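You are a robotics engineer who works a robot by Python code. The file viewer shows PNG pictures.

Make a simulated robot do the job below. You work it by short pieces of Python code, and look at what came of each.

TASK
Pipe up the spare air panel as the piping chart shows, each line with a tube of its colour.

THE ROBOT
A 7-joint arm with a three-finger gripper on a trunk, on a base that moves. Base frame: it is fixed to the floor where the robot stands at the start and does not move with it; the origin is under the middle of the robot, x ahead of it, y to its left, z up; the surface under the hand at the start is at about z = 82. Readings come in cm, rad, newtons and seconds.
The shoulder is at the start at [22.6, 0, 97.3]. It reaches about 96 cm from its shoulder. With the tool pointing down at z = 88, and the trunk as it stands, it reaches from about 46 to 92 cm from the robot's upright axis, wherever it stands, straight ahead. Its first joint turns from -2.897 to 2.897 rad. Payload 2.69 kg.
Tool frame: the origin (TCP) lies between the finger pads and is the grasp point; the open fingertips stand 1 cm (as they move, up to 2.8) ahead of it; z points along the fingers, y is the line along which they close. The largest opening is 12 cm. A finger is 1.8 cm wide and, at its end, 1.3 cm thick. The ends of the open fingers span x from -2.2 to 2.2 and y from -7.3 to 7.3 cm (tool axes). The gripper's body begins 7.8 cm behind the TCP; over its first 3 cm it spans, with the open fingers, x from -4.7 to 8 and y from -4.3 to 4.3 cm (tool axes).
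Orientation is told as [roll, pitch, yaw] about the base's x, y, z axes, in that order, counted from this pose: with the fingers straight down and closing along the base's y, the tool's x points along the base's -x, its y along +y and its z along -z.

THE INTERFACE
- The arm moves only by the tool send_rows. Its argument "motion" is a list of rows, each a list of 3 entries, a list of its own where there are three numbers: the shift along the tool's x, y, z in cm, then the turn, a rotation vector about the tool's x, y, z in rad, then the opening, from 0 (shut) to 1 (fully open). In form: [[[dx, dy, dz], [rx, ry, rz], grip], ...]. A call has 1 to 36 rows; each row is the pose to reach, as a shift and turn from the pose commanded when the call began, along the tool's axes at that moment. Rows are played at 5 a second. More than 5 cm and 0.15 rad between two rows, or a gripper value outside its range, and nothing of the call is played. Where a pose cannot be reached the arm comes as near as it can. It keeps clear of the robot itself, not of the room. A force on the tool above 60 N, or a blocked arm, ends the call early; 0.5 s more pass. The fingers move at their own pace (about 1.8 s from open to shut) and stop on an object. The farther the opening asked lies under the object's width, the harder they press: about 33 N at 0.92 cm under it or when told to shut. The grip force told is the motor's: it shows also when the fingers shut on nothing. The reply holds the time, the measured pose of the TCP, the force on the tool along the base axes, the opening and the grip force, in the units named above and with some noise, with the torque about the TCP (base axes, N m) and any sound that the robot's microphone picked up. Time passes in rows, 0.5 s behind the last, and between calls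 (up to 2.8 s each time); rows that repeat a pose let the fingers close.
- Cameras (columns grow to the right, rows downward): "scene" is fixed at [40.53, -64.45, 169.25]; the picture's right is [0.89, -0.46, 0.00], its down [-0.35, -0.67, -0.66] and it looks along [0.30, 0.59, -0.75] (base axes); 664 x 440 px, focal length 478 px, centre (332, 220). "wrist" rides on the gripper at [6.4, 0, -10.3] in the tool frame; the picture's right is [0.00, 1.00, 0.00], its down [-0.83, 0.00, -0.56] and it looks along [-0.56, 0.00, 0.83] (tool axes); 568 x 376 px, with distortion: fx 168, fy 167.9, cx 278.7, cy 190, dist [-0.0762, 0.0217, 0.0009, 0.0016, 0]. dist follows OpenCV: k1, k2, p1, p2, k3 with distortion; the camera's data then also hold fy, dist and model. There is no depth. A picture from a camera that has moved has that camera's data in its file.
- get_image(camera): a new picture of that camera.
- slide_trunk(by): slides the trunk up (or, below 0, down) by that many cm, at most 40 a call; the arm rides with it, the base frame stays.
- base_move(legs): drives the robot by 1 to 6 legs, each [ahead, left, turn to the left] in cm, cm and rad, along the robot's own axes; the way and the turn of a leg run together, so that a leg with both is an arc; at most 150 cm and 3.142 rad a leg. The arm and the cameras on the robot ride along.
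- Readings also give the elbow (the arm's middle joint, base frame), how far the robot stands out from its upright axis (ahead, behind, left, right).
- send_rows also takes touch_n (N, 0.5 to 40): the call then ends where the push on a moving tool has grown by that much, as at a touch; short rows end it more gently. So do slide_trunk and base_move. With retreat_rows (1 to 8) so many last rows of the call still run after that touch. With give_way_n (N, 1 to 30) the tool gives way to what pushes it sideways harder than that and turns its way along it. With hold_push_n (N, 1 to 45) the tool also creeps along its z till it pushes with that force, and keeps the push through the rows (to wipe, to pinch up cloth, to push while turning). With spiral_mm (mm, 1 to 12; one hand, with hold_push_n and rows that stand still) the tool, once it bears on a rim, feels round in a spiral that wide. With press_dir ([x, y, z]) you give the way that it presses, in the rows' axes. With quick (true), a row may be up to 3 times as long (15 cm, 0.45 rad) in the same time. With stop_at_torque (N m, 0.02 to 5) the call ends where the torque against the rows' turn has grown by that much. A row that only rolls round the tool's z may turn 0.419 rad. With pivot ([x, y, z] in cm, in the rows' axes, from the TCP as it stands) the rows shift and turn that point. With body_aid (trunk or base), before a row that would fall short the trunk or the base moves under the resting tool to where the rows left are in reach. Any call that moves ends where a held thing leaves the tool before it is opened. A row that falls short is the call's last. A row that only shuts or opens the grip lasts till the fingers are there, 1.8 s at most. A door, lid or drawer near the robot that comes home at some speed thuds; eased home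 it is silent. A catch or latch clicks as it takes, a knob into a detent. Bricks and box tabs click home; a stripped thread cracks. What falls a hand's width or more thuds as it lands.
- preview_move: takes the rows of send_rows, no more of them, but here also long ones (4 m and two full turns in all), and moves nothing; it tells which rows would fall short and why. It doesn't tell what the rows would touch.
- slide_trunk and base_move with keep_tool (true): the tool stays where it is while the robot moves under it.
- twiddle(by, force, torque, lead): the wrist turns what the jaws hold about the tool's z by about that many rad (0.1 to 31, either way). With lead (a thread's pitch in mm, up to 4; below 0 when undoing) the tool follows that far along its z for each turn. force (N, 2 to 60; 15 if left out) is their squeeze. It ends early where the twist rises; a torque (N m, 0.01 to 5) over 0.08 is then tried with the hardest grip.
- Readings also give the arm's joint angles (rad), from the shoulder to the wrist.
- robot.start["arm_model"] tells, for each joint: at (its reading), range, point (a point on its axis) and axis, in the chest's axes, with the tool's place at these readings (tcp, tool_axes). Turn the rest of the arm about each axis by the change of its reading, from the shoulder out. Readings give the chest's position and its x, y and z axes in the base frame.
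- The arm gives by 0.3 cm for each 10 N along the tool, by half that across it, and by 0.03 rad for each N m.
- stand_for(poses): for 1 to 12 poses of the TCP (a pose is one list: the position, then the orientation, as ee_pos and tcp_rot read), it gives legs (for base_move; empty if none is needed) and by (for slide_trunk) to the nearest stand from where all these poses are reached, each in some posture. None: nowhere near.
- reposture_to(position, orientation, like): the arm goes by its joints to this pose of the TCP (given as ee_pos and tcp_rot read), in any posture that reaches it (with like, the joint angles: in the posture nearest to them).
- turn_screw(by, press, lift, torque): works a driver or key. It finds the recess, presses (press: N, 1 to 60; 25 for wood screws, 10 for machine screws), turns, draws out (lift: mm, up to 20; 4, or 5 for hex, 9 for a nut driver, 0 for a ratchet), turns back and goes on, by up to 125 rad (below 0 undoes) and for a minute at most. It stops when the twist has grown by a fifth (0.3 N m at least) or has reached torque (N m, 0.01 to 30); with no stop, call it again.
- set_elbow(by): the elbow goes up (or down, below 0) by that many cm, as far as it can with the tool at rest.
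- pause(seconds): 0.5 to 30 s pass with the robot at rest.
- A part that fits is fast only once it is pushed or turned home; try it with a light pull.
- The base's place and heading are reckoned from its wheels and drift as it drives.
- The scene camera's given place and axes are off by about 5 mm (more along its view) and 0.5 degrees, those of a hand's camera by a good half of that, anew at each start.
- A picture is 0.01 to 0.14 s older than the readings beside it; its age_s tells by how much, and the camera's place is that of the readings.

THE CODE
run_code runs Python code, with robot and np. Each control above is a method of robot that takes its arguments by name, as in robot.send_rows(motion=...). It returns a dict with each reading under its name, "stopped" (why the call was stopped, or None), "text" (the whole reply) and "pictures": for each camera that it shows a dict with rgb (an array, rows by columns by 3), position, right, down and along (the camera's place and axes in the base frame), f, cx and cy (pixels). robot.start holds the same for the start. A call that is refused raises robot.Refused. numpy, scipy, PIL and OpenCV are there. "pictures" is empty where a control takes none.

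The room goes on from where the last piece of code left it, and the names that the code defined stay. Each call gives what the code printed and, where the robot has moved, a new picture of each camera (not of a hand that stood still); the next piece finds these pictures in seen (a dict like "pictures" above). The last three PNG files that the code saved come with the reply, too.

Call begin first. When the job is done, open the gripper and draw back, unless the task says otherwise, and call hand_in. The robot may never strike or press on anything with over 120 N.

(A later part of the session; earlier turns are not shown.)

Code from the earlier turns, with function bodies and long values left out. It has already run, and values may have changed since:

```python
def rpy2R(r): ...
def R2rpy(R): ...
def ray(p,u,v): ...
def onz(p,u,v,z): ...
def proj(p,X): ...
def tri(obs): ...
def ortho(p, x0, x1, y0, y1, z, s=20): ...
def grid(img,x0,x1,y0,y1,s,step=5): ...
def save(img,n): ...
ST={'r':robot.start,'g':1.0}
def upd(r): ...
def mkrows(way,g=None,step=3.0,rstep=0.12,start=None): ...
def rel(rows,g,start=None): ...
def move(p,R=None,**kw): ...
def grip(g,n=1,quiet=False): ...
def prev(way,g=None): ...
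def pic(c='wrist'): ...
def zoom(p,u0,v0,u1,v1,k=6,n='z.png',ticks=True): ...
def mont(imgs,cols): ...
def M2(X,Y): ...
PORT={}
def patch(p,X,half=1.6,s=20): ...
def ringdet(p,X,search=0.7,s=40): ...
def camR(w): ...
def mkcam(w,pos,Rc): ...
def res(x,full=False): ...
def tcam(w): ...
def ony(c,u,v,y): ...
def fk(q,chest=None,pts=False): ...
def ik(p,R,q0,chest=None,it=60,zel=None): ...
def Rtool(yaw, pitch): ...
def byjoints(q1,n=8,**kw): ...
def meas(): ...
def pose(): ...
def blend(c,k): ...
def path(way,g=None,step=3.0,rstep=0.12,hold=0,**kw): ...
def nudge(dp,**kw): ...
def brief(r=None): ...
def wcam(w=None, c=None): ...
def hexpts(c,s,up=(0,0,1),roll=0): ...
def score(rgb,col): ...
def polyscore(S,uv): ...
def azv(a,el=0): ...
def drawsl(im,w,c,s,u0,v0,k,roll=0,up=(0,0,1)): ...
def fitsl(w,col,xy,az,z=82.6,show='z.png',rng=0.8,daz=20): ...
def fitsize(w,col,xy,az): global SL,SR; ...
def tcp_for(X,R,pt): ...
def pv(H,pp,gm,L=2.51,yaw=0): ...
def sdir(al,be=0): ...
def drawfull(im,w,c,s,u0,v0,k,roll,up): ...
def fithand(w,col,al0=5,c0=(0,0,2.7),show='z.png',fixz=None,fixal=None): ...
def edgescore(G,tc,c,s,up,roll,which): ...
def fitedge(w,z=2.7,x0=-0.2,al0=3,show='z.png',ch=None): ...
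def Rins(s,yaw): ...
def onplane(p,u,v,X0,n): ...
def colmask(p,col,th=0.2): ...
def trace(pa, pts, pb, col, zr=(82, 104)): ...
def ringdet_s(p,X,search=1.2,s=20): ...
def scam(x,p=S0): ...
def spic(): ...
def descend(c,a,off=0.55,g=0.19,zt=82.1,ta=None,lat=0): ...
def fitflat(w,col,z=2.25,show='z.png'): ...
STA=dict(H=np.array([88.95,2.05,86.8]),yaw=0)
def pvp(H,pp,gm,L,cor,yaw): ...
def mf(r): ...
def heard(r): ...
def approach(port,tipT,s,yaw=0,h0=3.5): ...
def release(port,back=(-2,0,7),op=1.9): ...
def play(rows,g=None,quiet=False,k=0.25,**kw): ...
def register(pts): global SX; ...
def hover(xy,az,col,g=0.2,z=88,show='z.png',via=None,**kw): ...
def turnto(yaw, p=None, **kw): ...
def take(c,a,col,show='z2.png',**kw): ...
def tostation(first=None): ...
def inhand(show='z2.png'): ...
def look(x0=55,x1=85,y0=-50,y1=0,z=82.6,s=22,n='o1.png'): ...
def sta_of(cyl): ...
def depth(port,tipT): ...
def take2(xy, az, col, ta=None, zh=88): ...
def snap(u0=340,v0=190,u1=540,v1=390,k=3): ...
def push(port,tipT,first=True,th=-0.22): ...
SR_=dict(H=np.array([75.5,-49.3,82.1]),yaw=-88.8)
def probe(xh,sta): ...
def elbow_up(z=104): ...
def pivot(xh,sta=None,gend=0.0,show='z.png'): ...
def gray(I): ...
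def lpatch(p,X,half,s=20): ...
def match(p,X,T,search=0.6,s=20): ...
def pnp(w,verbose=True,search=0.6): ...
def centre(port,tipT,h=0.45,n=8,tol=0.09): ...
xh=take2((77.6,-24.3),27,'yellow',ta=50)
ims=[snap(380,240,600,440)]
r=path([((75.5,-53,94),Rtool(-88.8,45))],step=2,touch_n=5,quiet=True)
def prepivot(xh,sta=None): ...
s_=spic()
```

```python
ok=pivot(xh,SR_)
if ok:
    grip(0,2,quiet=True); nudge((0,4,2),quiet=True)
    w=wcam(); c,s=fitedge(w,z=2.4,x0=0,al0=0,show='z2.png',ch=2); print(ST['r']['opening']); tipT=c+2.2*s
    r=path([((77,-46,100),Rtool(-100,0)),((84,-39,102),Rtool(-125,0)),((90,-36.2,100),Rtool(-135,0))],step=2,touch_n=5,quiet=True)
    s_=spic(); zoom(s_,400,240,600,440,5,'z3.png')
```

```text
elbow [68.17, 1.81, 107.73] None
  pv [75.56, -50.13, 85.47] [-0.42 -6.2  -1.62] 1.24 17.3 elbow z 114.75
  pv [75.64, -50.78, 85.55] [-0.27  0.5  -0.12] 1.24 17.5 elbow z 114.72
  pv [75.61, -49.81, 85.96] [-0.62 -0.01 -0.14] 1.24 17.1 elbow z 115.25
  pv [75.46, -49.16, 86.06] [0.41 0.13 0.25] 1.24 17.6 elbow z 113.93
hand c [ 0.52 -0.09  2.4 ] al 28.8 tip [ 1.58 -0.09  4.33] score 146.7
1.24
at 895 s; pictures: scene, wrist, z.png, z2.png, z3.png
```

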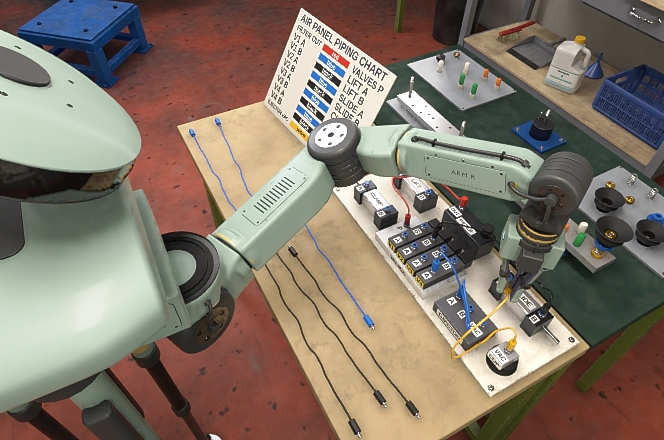

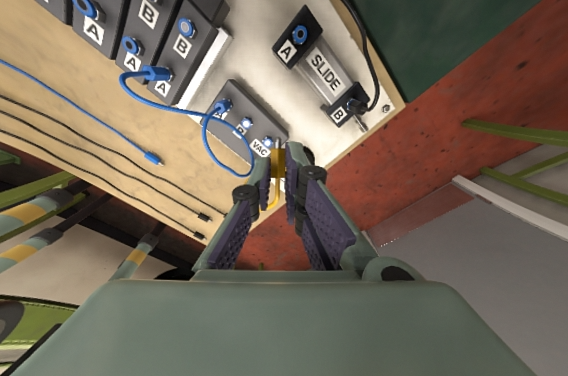

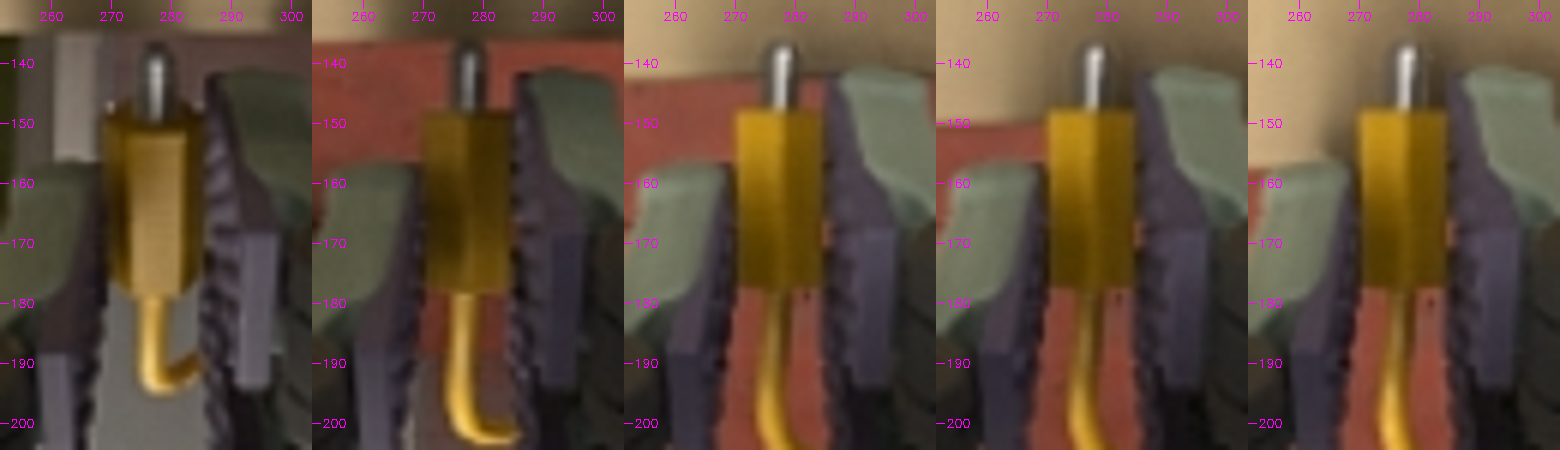

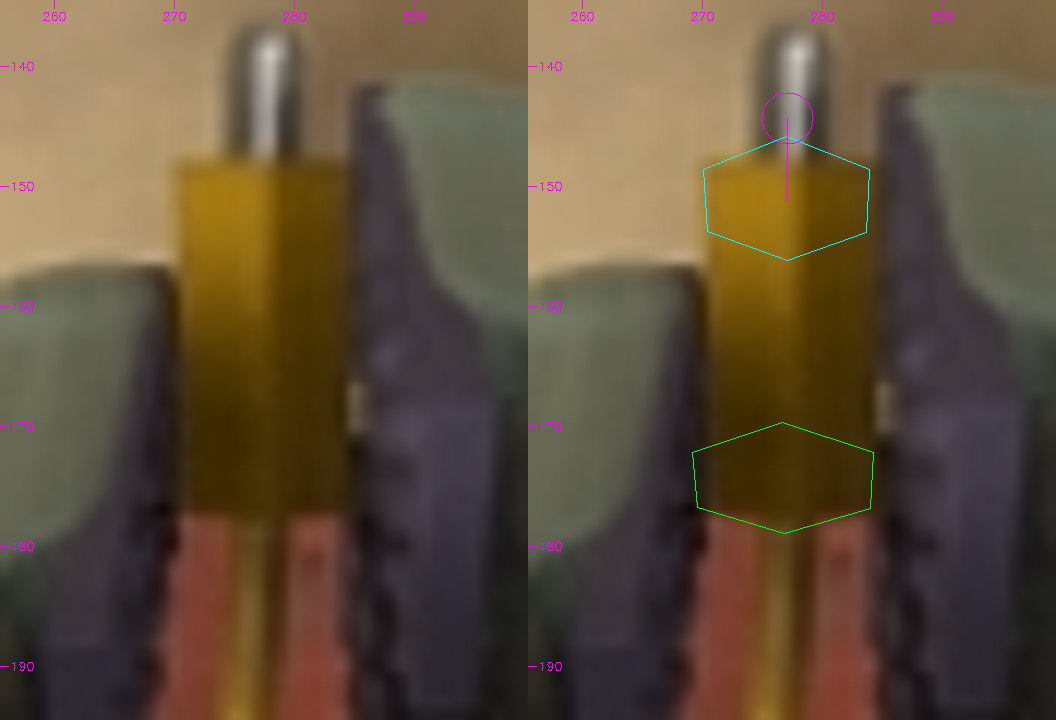

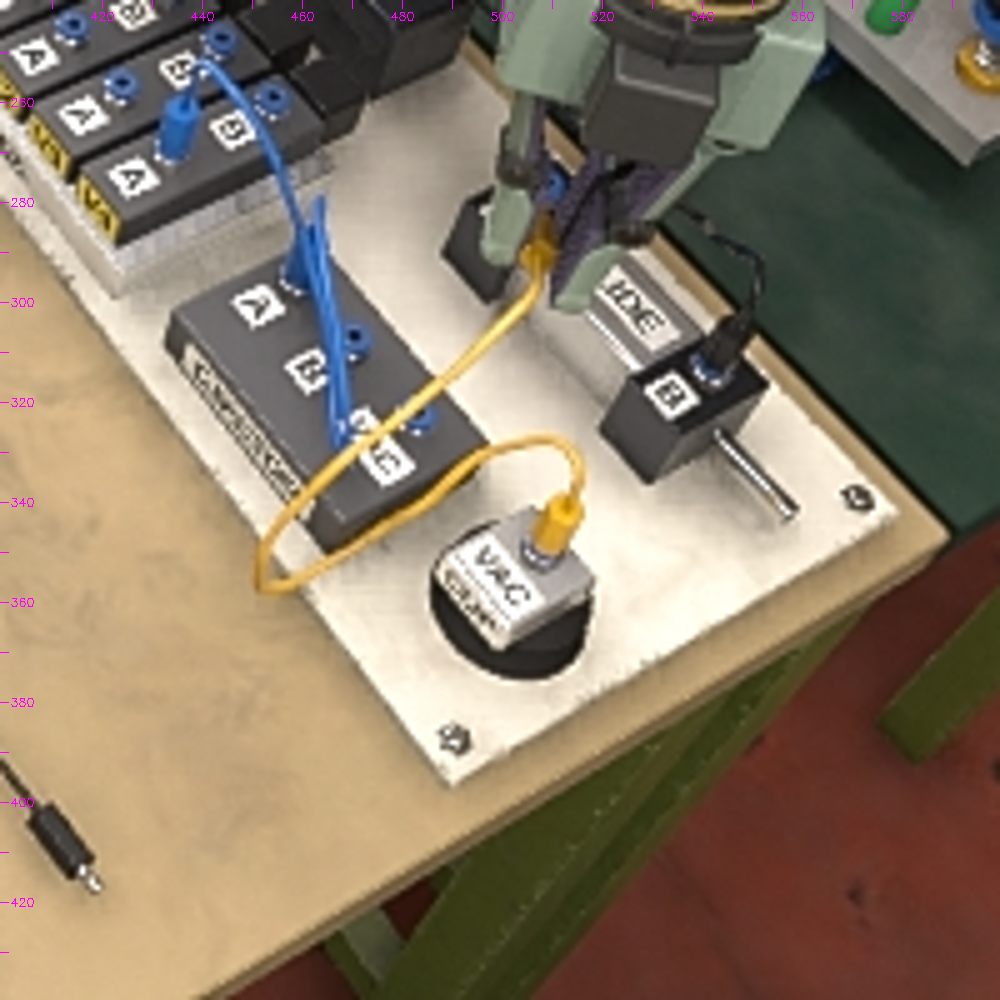

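```python
def pivot(xh,sta=None,gend=0.0,show='z.png',p0=45,d1=0.55):
    sta=sta or STA; yaw=sta['yaw']; f=azv(yaw); Z=np.array([0,0,1.]); H=sta['H']
    cx=(0.9+(xh-1.2))/2-0.12; cor=np.array([cx,0,2.25]); L=xh+2.0-cx
    def P_(dx,d,pp,gm):
        al=90-pp+gm; return pvp(H+dx*f-d*Z,pp,gm,L-0.12*min(1,(90-al)/45),cor,yaw)
    if ST['r']['elbow'][0]>46: elbow_up(108)
    r=path([P_(0.8,-2.0,p0,45)],step=1.5,touch_n=6,quiet=True,k=0.5)
    if r['stopped']: return False
    r=path([P_(0.8,-0.5,p0,45)],step=0.5,touch_n=4,quiet=True,k=0.5)
    if r['stopped']: return False
    r=path([P_(0.8,0.48,p0,45)],step=0.3,touch_n=4,quiet=True,k=0.5)
    if r['stopped']: return False
    ims=[zoom(pic(),252,130,304,205,6,None)]
    seq=[[P_(0,0.48,p0,45)]+[P_(-0.22,d1,pp,44) for pp in (52,60,68) if pp>p0],
         [P_(-0.22,d1,pp,44) for pp in (76,83) if pp>p0]+[P_(-0.25,d1+0.05,90,43)],
         [P_(-0.27,0.58,90,g) for g in (35,27,20)],
         [P_(-0.27,0.55,90,g) for g in np.linspace(20,gend,4)[1:]]]
    good=True
    for i,way in enumerate(seq):
        r=path(way,step=0.15,rstep=0.04,hold=2,k=0,touch_n=22,quiet=True)
        print('  pv',r['ee_pos'],mf(r),r['opening'],r['grasp_force'],'elbow z',r['elbow'][2])
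        ims.append(zoom(pic(),252,130,304,205,6,None))
        if r['stopped'] or (i>0 and mf(r)@f<1.5): good=False; print('  contact lost or stopped'); break
    save(np.hstack(ims),show)
    nudge(0.8*f,step=0.3,quiet=True); nudge(1.6*Z,step=0.8,quiet=True)
    return good
grip(0.7/12,2)
r=path([((82,-44,102),Rtool(-110,0)),((75,-60,98),Rtool(-90,10)),((75.5,-53,94),Rtool(-88.8,22))],step=2.5,touch_n=5,quiet=True)
print(ST['r']['opening']); zoom(pic(),252,125,304,205,6,'z2.png')
ok=pivot(xh,SR_,p0=68)
```

```text
t 895.7 pos [90.11, -36.25, 99.84] rot [-0.003, -0.008, -2.356] F [-0.3, 0.0, 0.4] T [0.0, 0.03, 0.02] open 1.24 gf 17.1 q [-0.44, 1.84, 1.35, 1.47, -1.83, -1.81, 1.26]
   > mean force: [0.36, -0.33, -0.25]
1.24
  pv [75.73, -50.24, 85.48] [-0.2   0.26  0.32] 1.24 17.1 elbow z 107.37
  pv [75.64, -51.1, 85.49] [-0.35 -7.27 -1.17] 1.24 17.5 elbow z 111.99
  pv [75.63, -50.18, 86.08] [ 0.15 -7.63  1.94] 1.24 17.2 elbow z 112.81
  pv [75.7, -49.15, 86.25] [-0.01 -3.9   0.98] 1.24 16.2 elbow z 112.55
at 927 s; pictures: scene, wrist, z2.png, z.png
```

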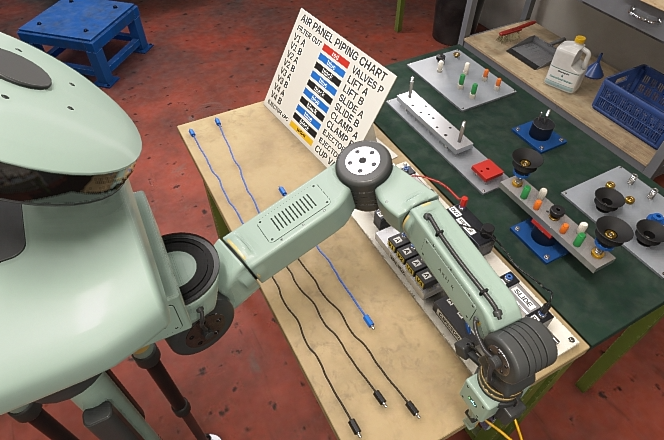

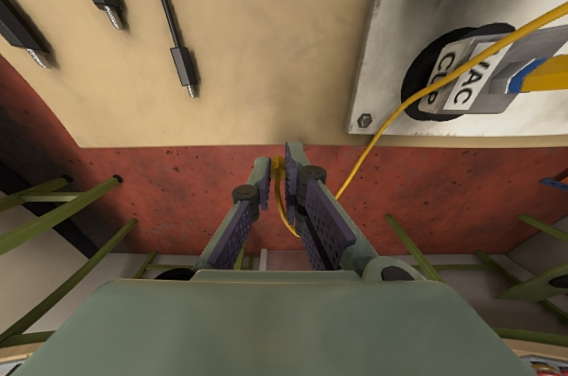

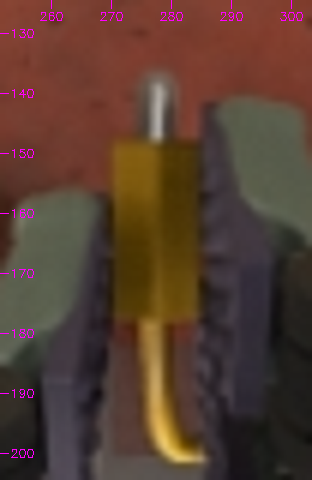

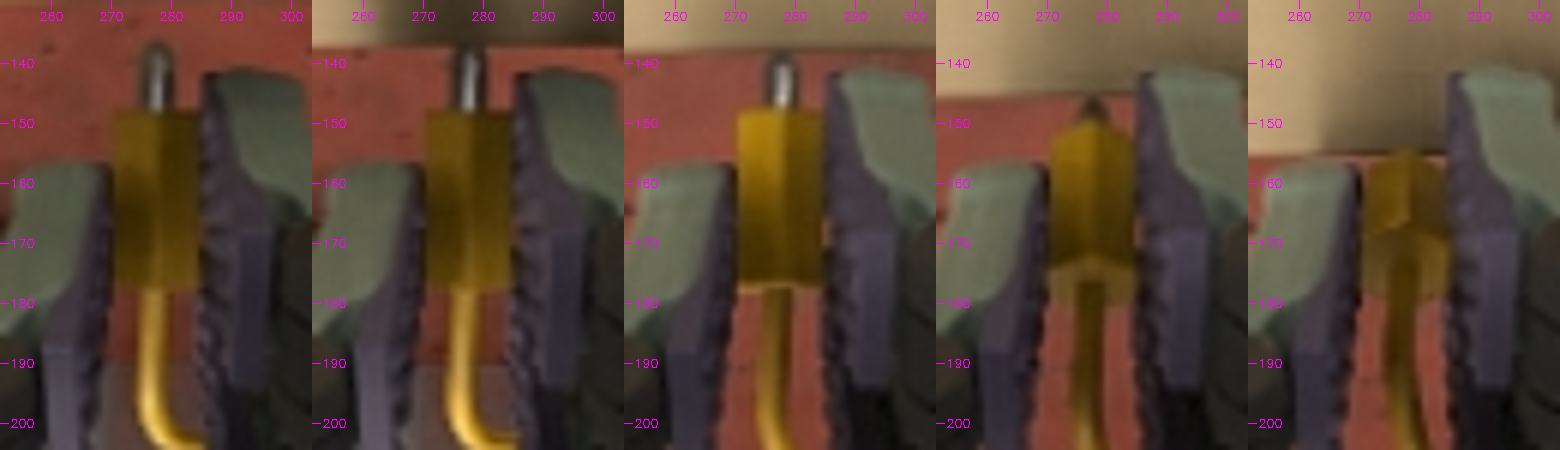

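```python
grip(0,2,quiet=True); nudge((0,4,0.3),quiet=True)
r=nudge((0,0,-2),step=0.1,touch_n=3,quiet=2); zt=r['ee_pos'][2]-82.09; print('tip z',zt,r['stopped'] is not None)
nudge((0,0,2),quiet=True)
w=wcam(); c,s=fitedge(w,z=zt-2.2,x0=0,al0=0,show='z2.png',ch=2); print(ST['r']['opening']); tipT=c+2.2*s
r=path([((77,-46,100),Rtool(-100,0)),((84,-39,102),Rtool(-125,0)),((90,-36.2,100),Rtool(-135,0))],step=2,touch_n=5,quiet=True)
R=Rins(s,-135)
r=path([(tcp_for(PORT['EJ VAC']+[2.2,0,1.0],R,tipT),R),(tcp_for(PORT['EJ VAC']+[0,0,0.8],R,tipT),R)],step=0.7,touch_n=3.5,quiet=True)
okc=centre('EJ VAC',tipT)
zoom(pic(),198,90,378,240,5,'z.png')
s_=spic(); zoom(s_,400,240,600,440,5,'z3.png')
```

```text
tip z 4.780000000000001 True
hand c [-0.02 -0.04  2.58] al 1.8 tip [ 0.05 -0.04  4.78] score 129.0
1.24
pnp rings 1 labels 4 dp [ 0.02 -0.13 -0.06] dr [ 0.0003  0.0049 -0.004 ] res 0.26
  tip-port [-0.06 -0.17  0.81]
  tip-port [-0.05 -0.05  0.47]
at 949 s; pictures: scene, wrist, z2.png, z.png, z3.png
```

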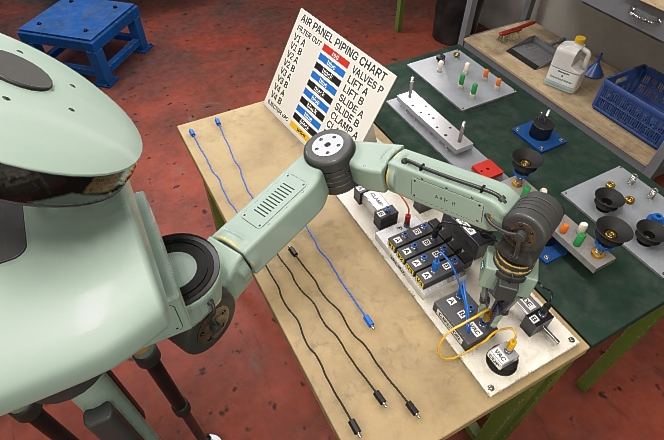

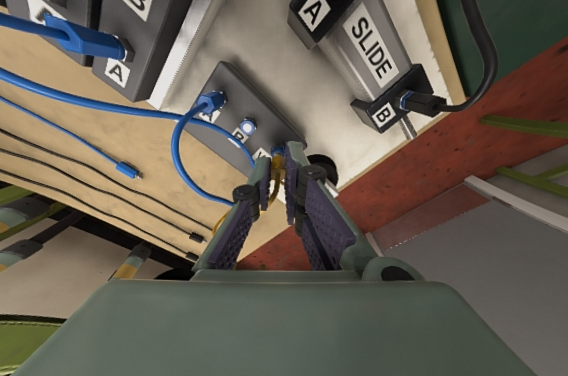

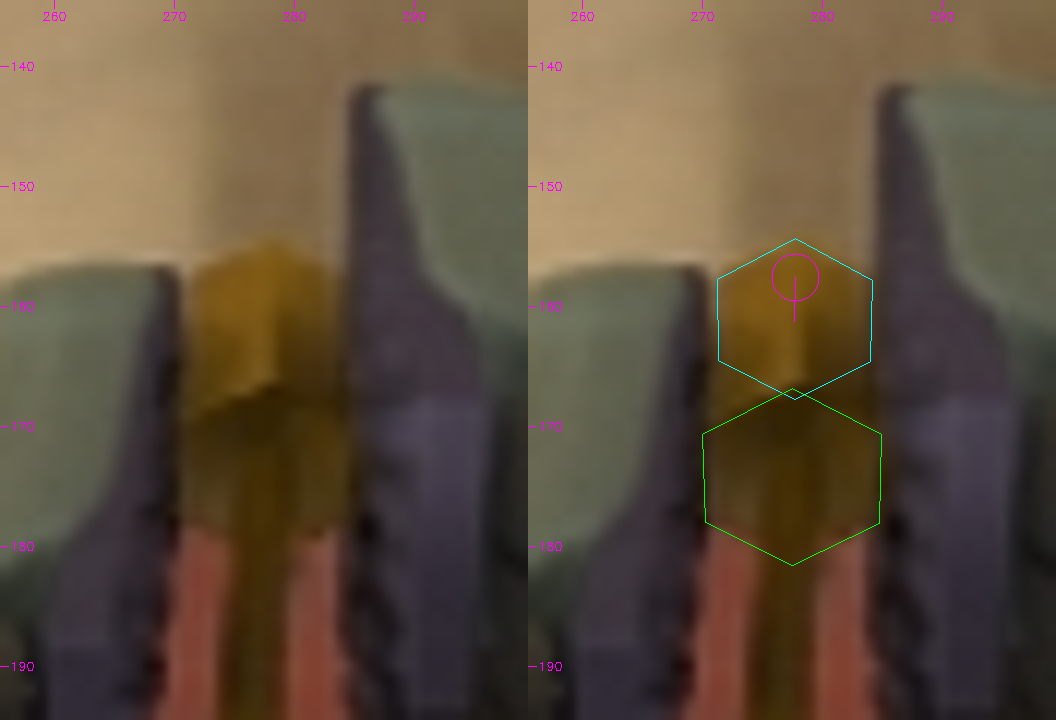

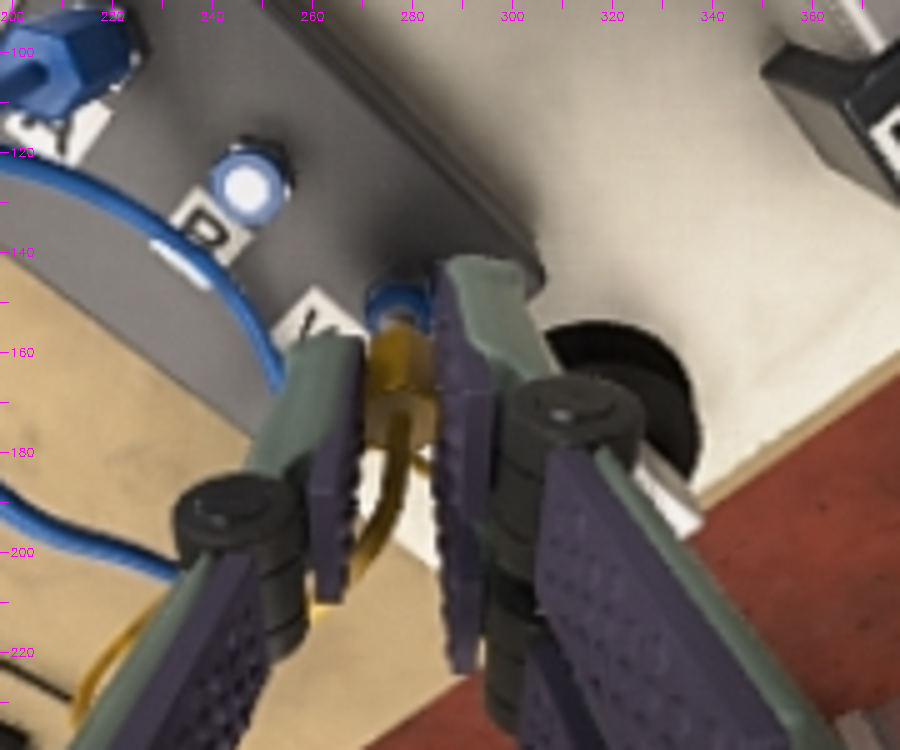

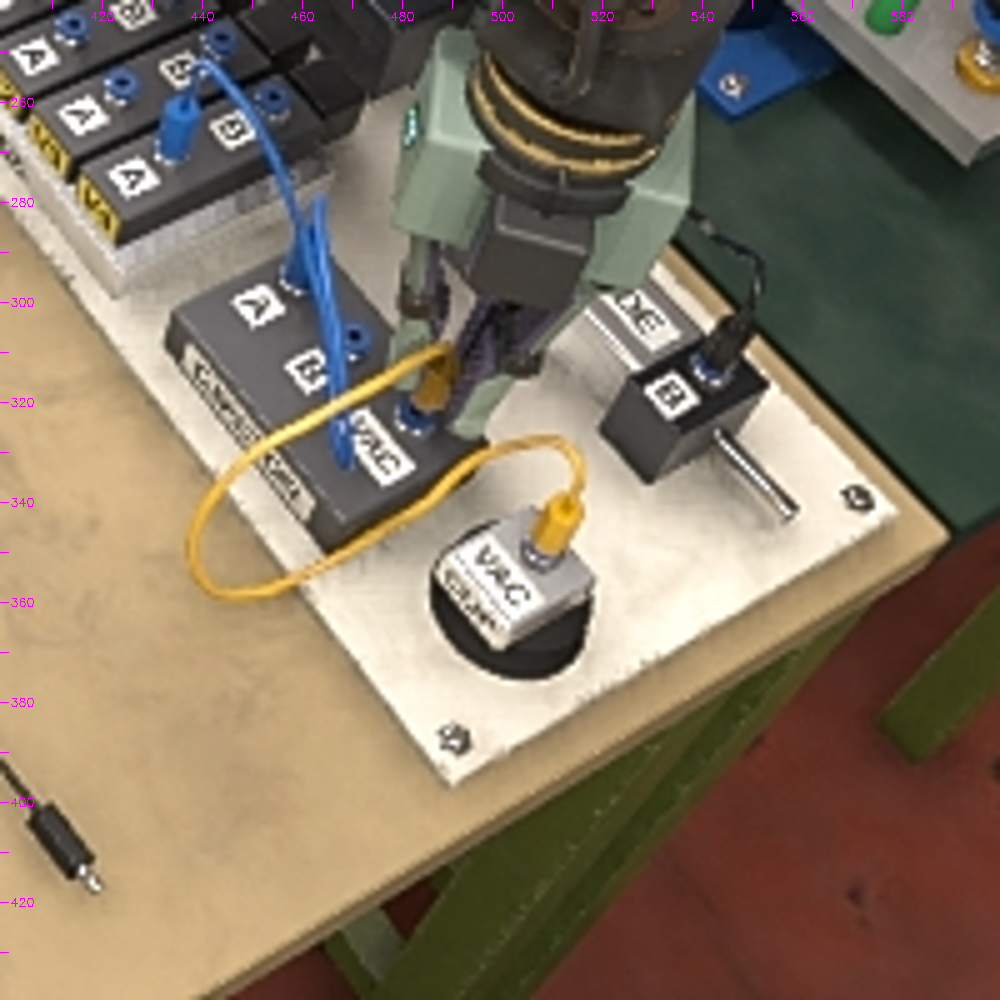

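```python
ok=push('EJ VAC',tipT)
if ok:
    release('EJ VAC',back=(1,1,8))
    turnto(-90,(80,-25,105),g=0.2)
    move((65,0,96),Rtool(-90,0),quiet=True)
    s_=spic(); zoom(s_,380,200,600,420,4,'z3.png')
    xh=take2((63.7,0),95,'black'); brief()
```

```text
first resistance [-0.04  0.02 -0.26] [0.4, 1.2, -0.4] []
  push [0.61 1.39 4.4 ] [-0.04  0.02 -0.26]
  push [0.87 0.61 6.02] [-0.02 -0.01 -0.33]
  push [0.87 0.22 9.13] [-0.03 -0.   -0.44]
  push [ 0.83  1.71 11.3 ] [-0.05 -0.03 -0.52]
    ['heard: snap']
  push [1.1  1.12 8.62] [-0.07 -0.   -0.85]
  push [ 1.17  1.19 11.42] [-0.06 -0.   -0.92]
  push [ 1.67  0.68 14.05] [-0.05 -0.02 -0.94]
  pull [-1.08 -0.23 -7.69] [-0.05 -0.02 -0.94]
  snap ['heard: snap'] holds True
sleeve [63.4 -0.4 82.6] az 95.7 fill 0.64
touch z [63.4, -1.03, 84.9] True [0.2, -0.1, 0.7]
opening 1.41 19.6
in hand x 0.6 score 501
in hand x 0.57 score 501
t 982.2 pos [63.39, -0.98, 87.16] rot [0.0, -0.002, -1.47] F [0.3, 0.1, -0.4] T [0.02, 0.01, 0.0] open 1.41 gf 20.0 q [-1.86, 1.71, 1.36, 2.44, -1.83, -1.6, 0.87]
at 982 s; pictures: scene, wrist, z3.png, z.png, z2.png
```

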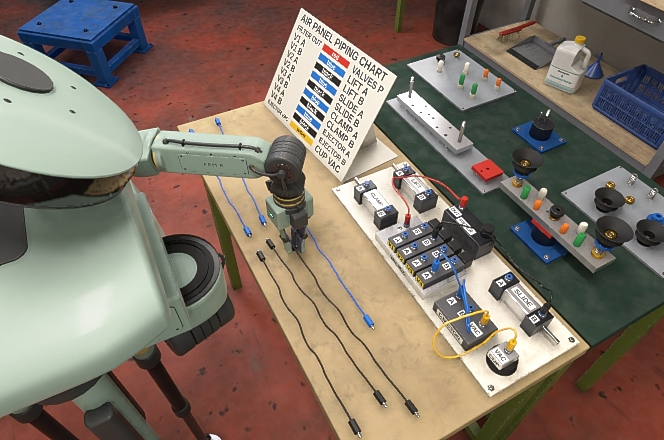

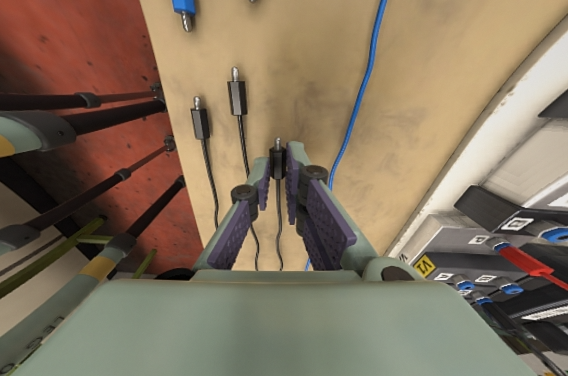

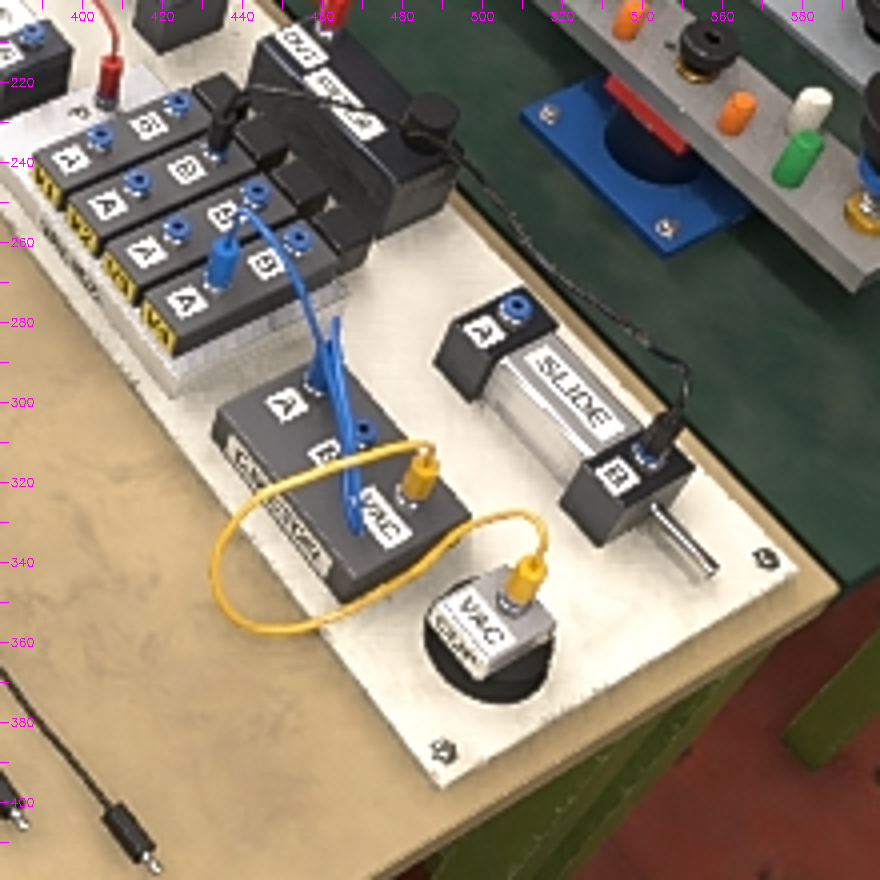

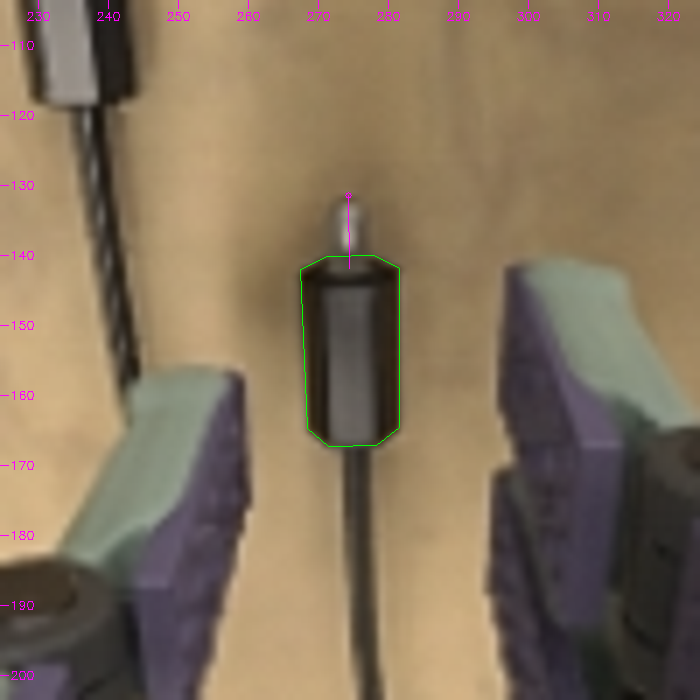

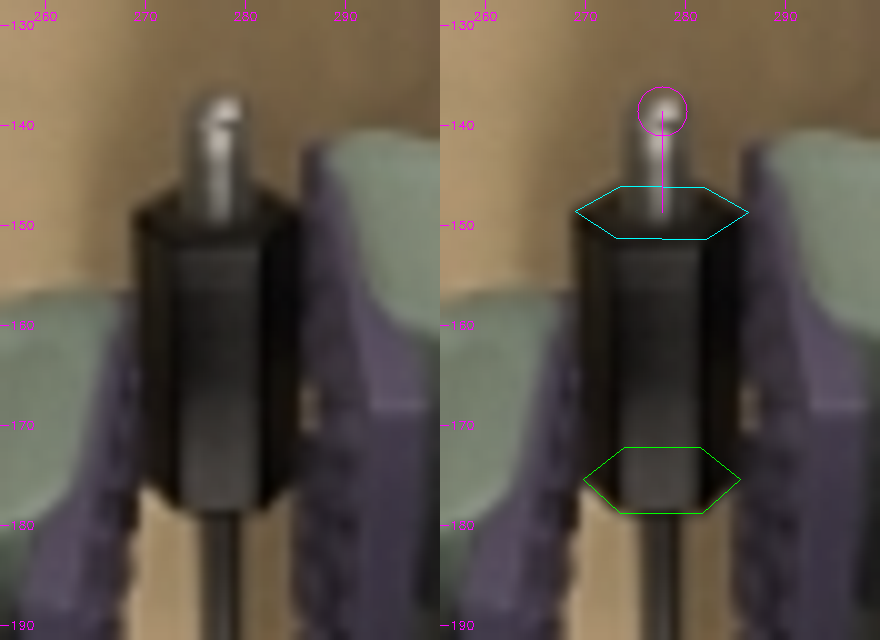

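```python
import inspect
print(brief())
print(PORT); print(STA); print(xh)
```

```text
t 982.2 pos [63.39, -0.98, 87.16] rot [0.0, -0.002, -1.47] F [0.3, 0.1, -0.4] T [0.02, 0.01, 0.0] open 1.41 gf 20.0 q [-1.86, 1.71, 1.36, 2.44, -1.83, -1.6, 0.87]
None
{'CLAMP A': array([86.4975586 ,  6.71494938, 88.46990587]), 'CLAMP B': array([86.74342372, -2.78515403, 88.45578827]), 'LIFT A': array([97.9935208 ,  6.99565708, 88.4744486 ]), 'LIFT B': array([98.24031131, -2.51468019, 88.46674012]), 'FILTER OUT': array([101.66381372, -10.85137853,  89.75006894]), 'P': array([89.35087628, -7.22994183, 86.44529861]), 'V1 A': array([ 85.86187369, -11.41546441,  88.7505735 ]), 'V2 A': array([ 85.95617075, -15.02131341,  88.74517548]), 'V3 A': array([ 86.04459405, -18.62289949,  88.74335446]), 'V4 A': array([ 86.13400259, -22.22702416,  88.74144797]), 'V1 B': array([ 91.06169594, -11.29845589,  88.74395356]), 'V2 B': array([ 91.14925339, -14.90045048,  88.75471031]), 'V3 B': array([ 91.23864376, -18.50652868,  88.74224271]), 'V4 B': array([ 91.32980092, -22.1084286 ,  88.73455107]), 'EJ A': array([ 87.89894377, -29.00113086,  87.24105762]), 'EJ B': array([ 87.99423453, -32.40349008,  87.21504208]), 'EJ VAC': array([ 88.07901638, -36.20280169,  87.22861697]), 'CUP': array([ 88.23241202, -42.99877642,  88.43668475]), 'SLIDE A': array([ 98.9459805 , -30.54878357,  88.43740829]), 'SLIDE B': array([ 99.17547097, -40.06631734,  88.43500494])}
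{'H': array([88.95601605,  1.98273115, 86.78486908]), 'yaw': 0}
0.5700000000000007
at 982 s; pictures: none, as the robot has not moved
```

```python
s_=spic(); save(s_['rgb'],'a.png'); zoom(s_,230,100,560,340,3,'z3.png')
w=pic(); save(w['rgb'],'b.png')
```

```text
at 982 s; pictures: a.png, z3.png, b.png
```

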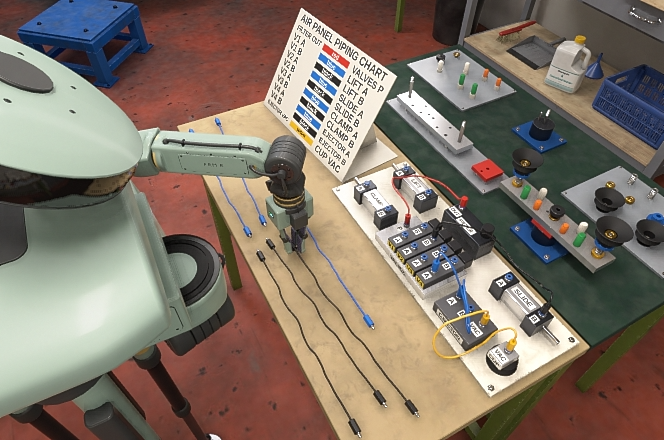

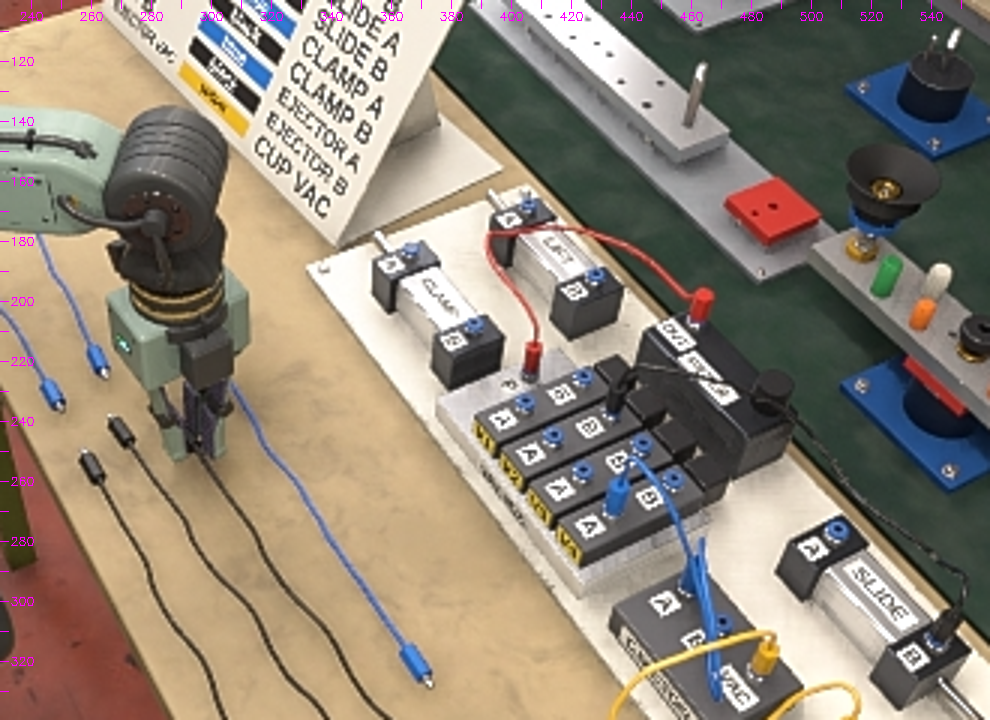

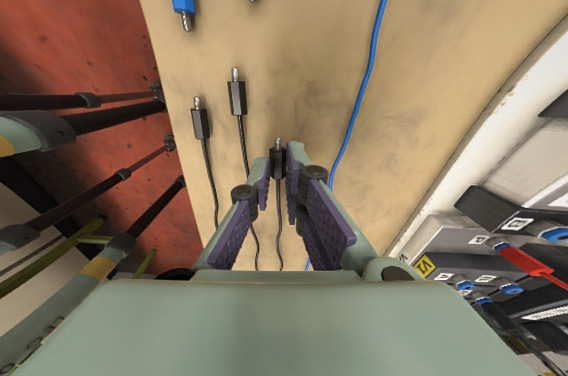

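```python
p,R=pose()
print(tostation([((64.5,-3,95),Rtool(-84,0)),((70,-2,101),Rtool(-70,0))]))
print(brief()); print(prepivot(xh))
s_=spic(); zoom(s_,230,100,560,440,3,'z3.png')
w=pic(); zoom(w,180,60,380,260,4,'z.png')
```

```text
True
t 998.0 pos [89.49, 2.14, 97.94] rot [-0.008, -0.783, 0.004] F [0.1, 0.4, 0.0] T [0.03, 0.04, 0.05] open 1.41 gf 19.8 q [-1.61, 1.69, 1.31, 2.1, -1.39, -1.06, -0.61]
None
[40.69, 17.37, 105.73]
True
at 1001 s; pictures: scene, wrist, z3.png, z.png
```

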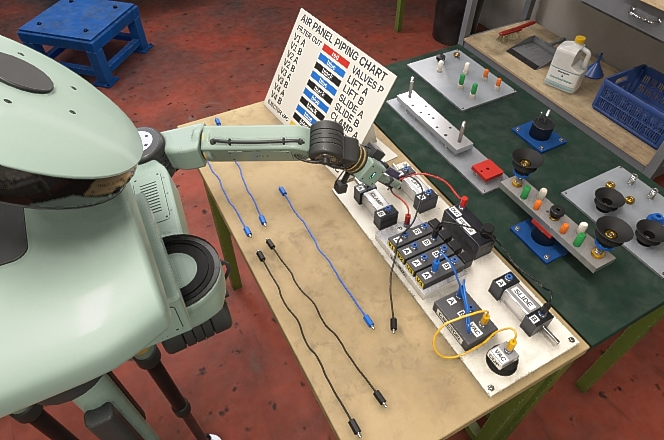

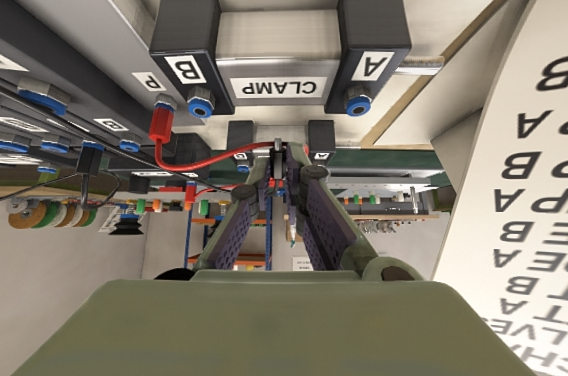

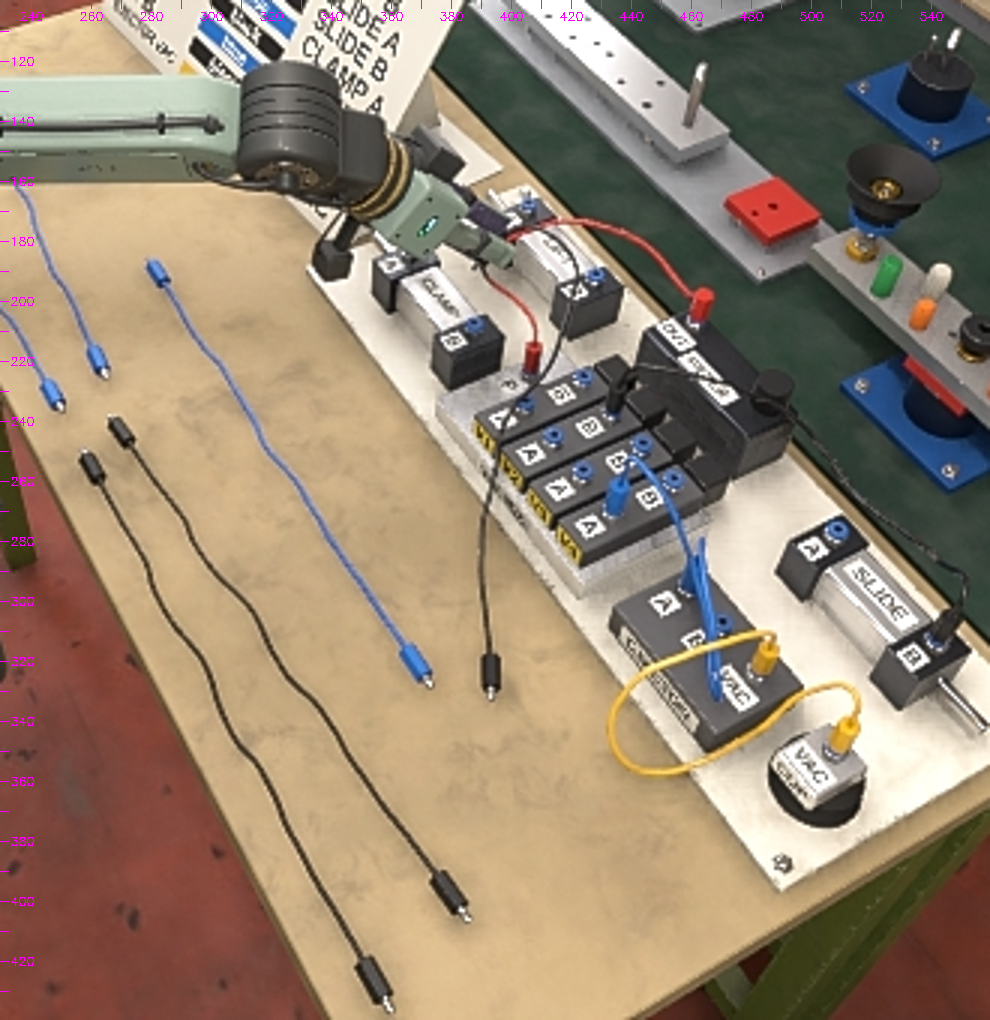

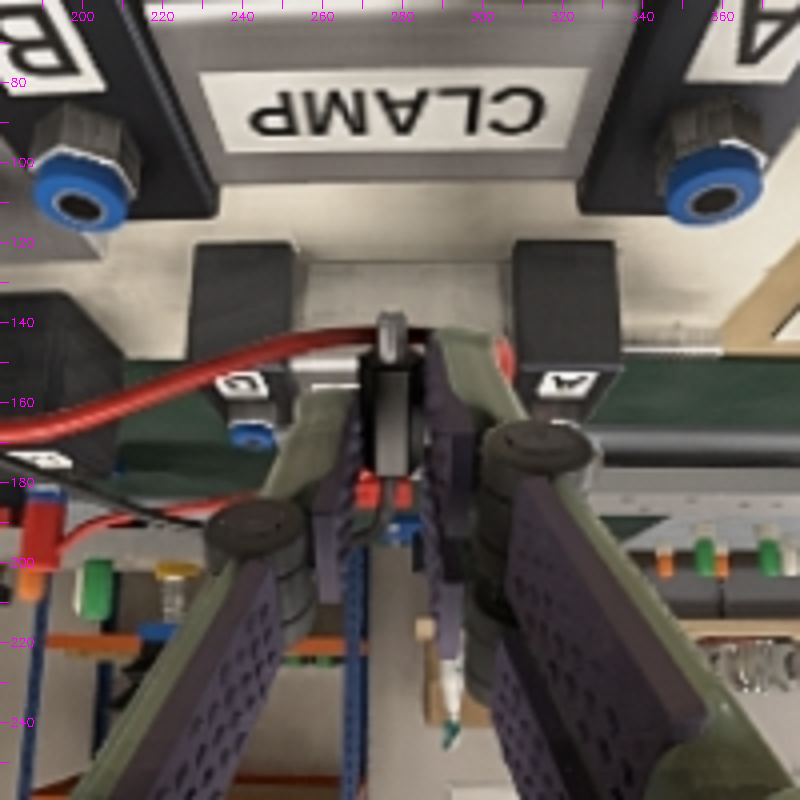

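```python
ok=pivot(xh); print(ok)
if ok:
    grip(0,2); tipT,s=inhand(); print(tipT,s,ST['r']['opening'])
```

```text
pv [89.94, 1.98, 90.23] [ 8.28  0.25 -1.53] 1.41 20.3 elbow z 110.04
  pv [90.64, 1.91, 90.27] [ 8.46  0.34 -0.15] 1.25 15.8 elbow z 111.72
  pv [89.84, 1.99, 90.91] [ 6.35 -0.1   2.32] 1.25 15.3 elbow z 111.85
  pv [89.0, 2.03, 90.94] [4.51 0.25 1.32] 1.25 14.5 elbow z 112.0
True
t 1017.6 pos [89.46, 1.96, 92.49] rot [-0.006, -0.003, 0.003] F [-0.7, 0.0, -0.2] T [0.01, 0.01, 0.01] open 1.25 gf 32.5 q [-1.19, 1.85, 1.51, 1.55, -1.85, -1.63, -0.38]
   > mean force: [-0.1, 0.0, -0.22]
hand c [ 0.02 -0.03  2.45] al 0.6 tip [ 0.05 -0.03  4.65] score 575.6
[ 0.04587182 -0.02839131  4.64986871] [0.01092462 0.         0.99994032] 1.25
at 1018 s; pictures: scene, wrist, z.png, z2.png
```

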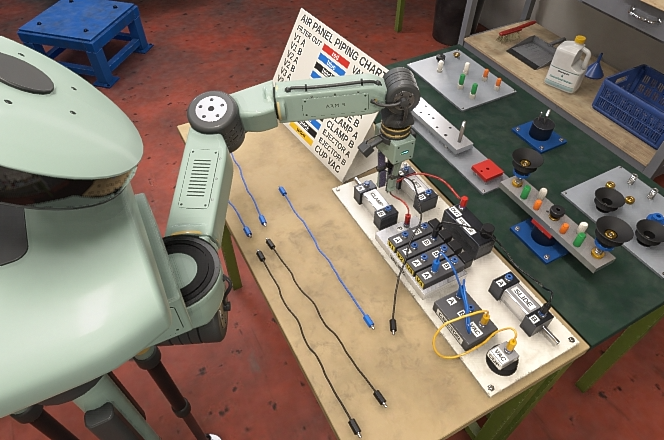

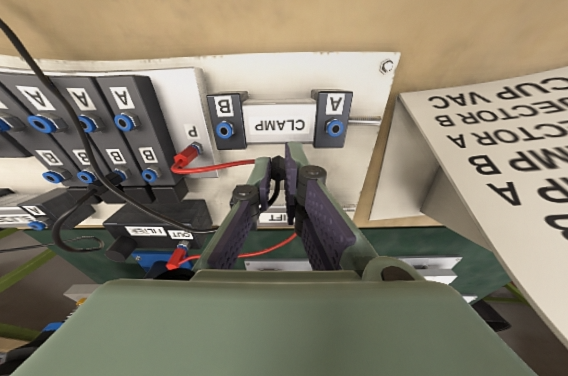

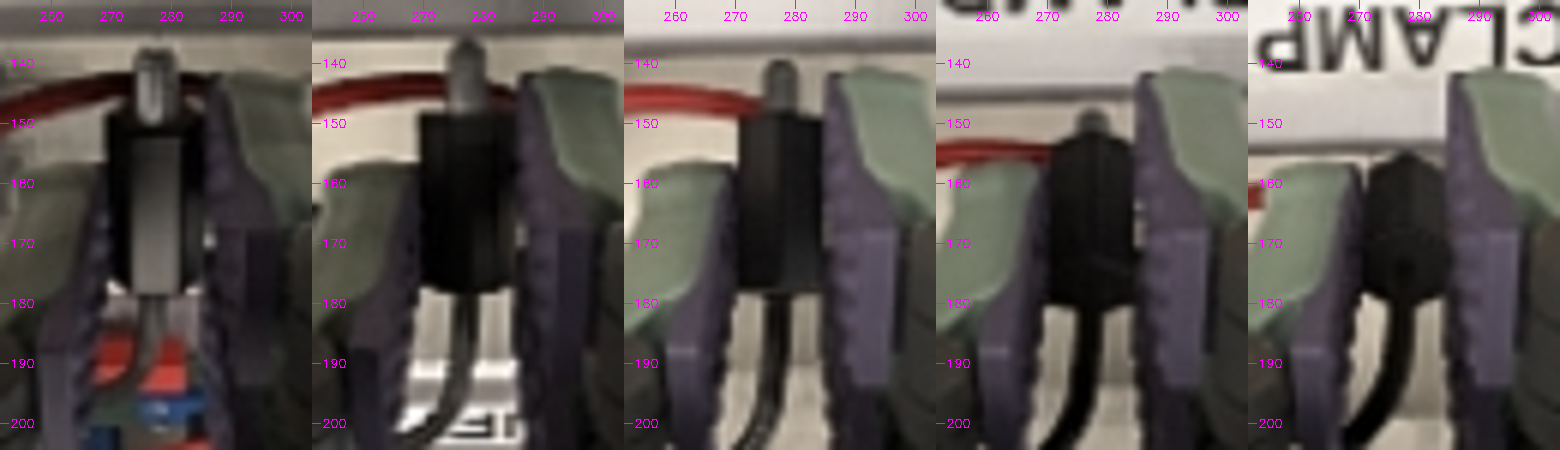

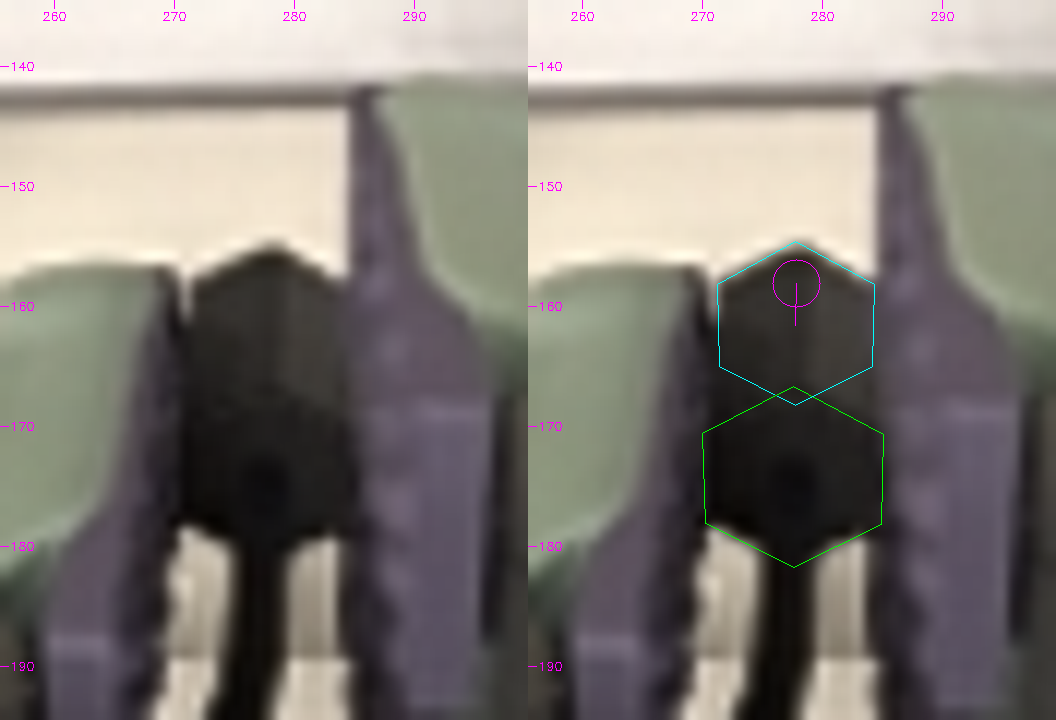

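```python
R0=Rins(s,0)
r=path([((89.5,1.5,102),R0),((90,-8,104),R0),((91.3,-22.1,103),R0)],step=2,touch_n=6,quiet=True); print(r['stopped'])
s_=spic(); zoom(s_,330,160,580,400,4,'z3.png')
```

```text
None
at 1032 s; pictures: scene, wrist, z3.png
```

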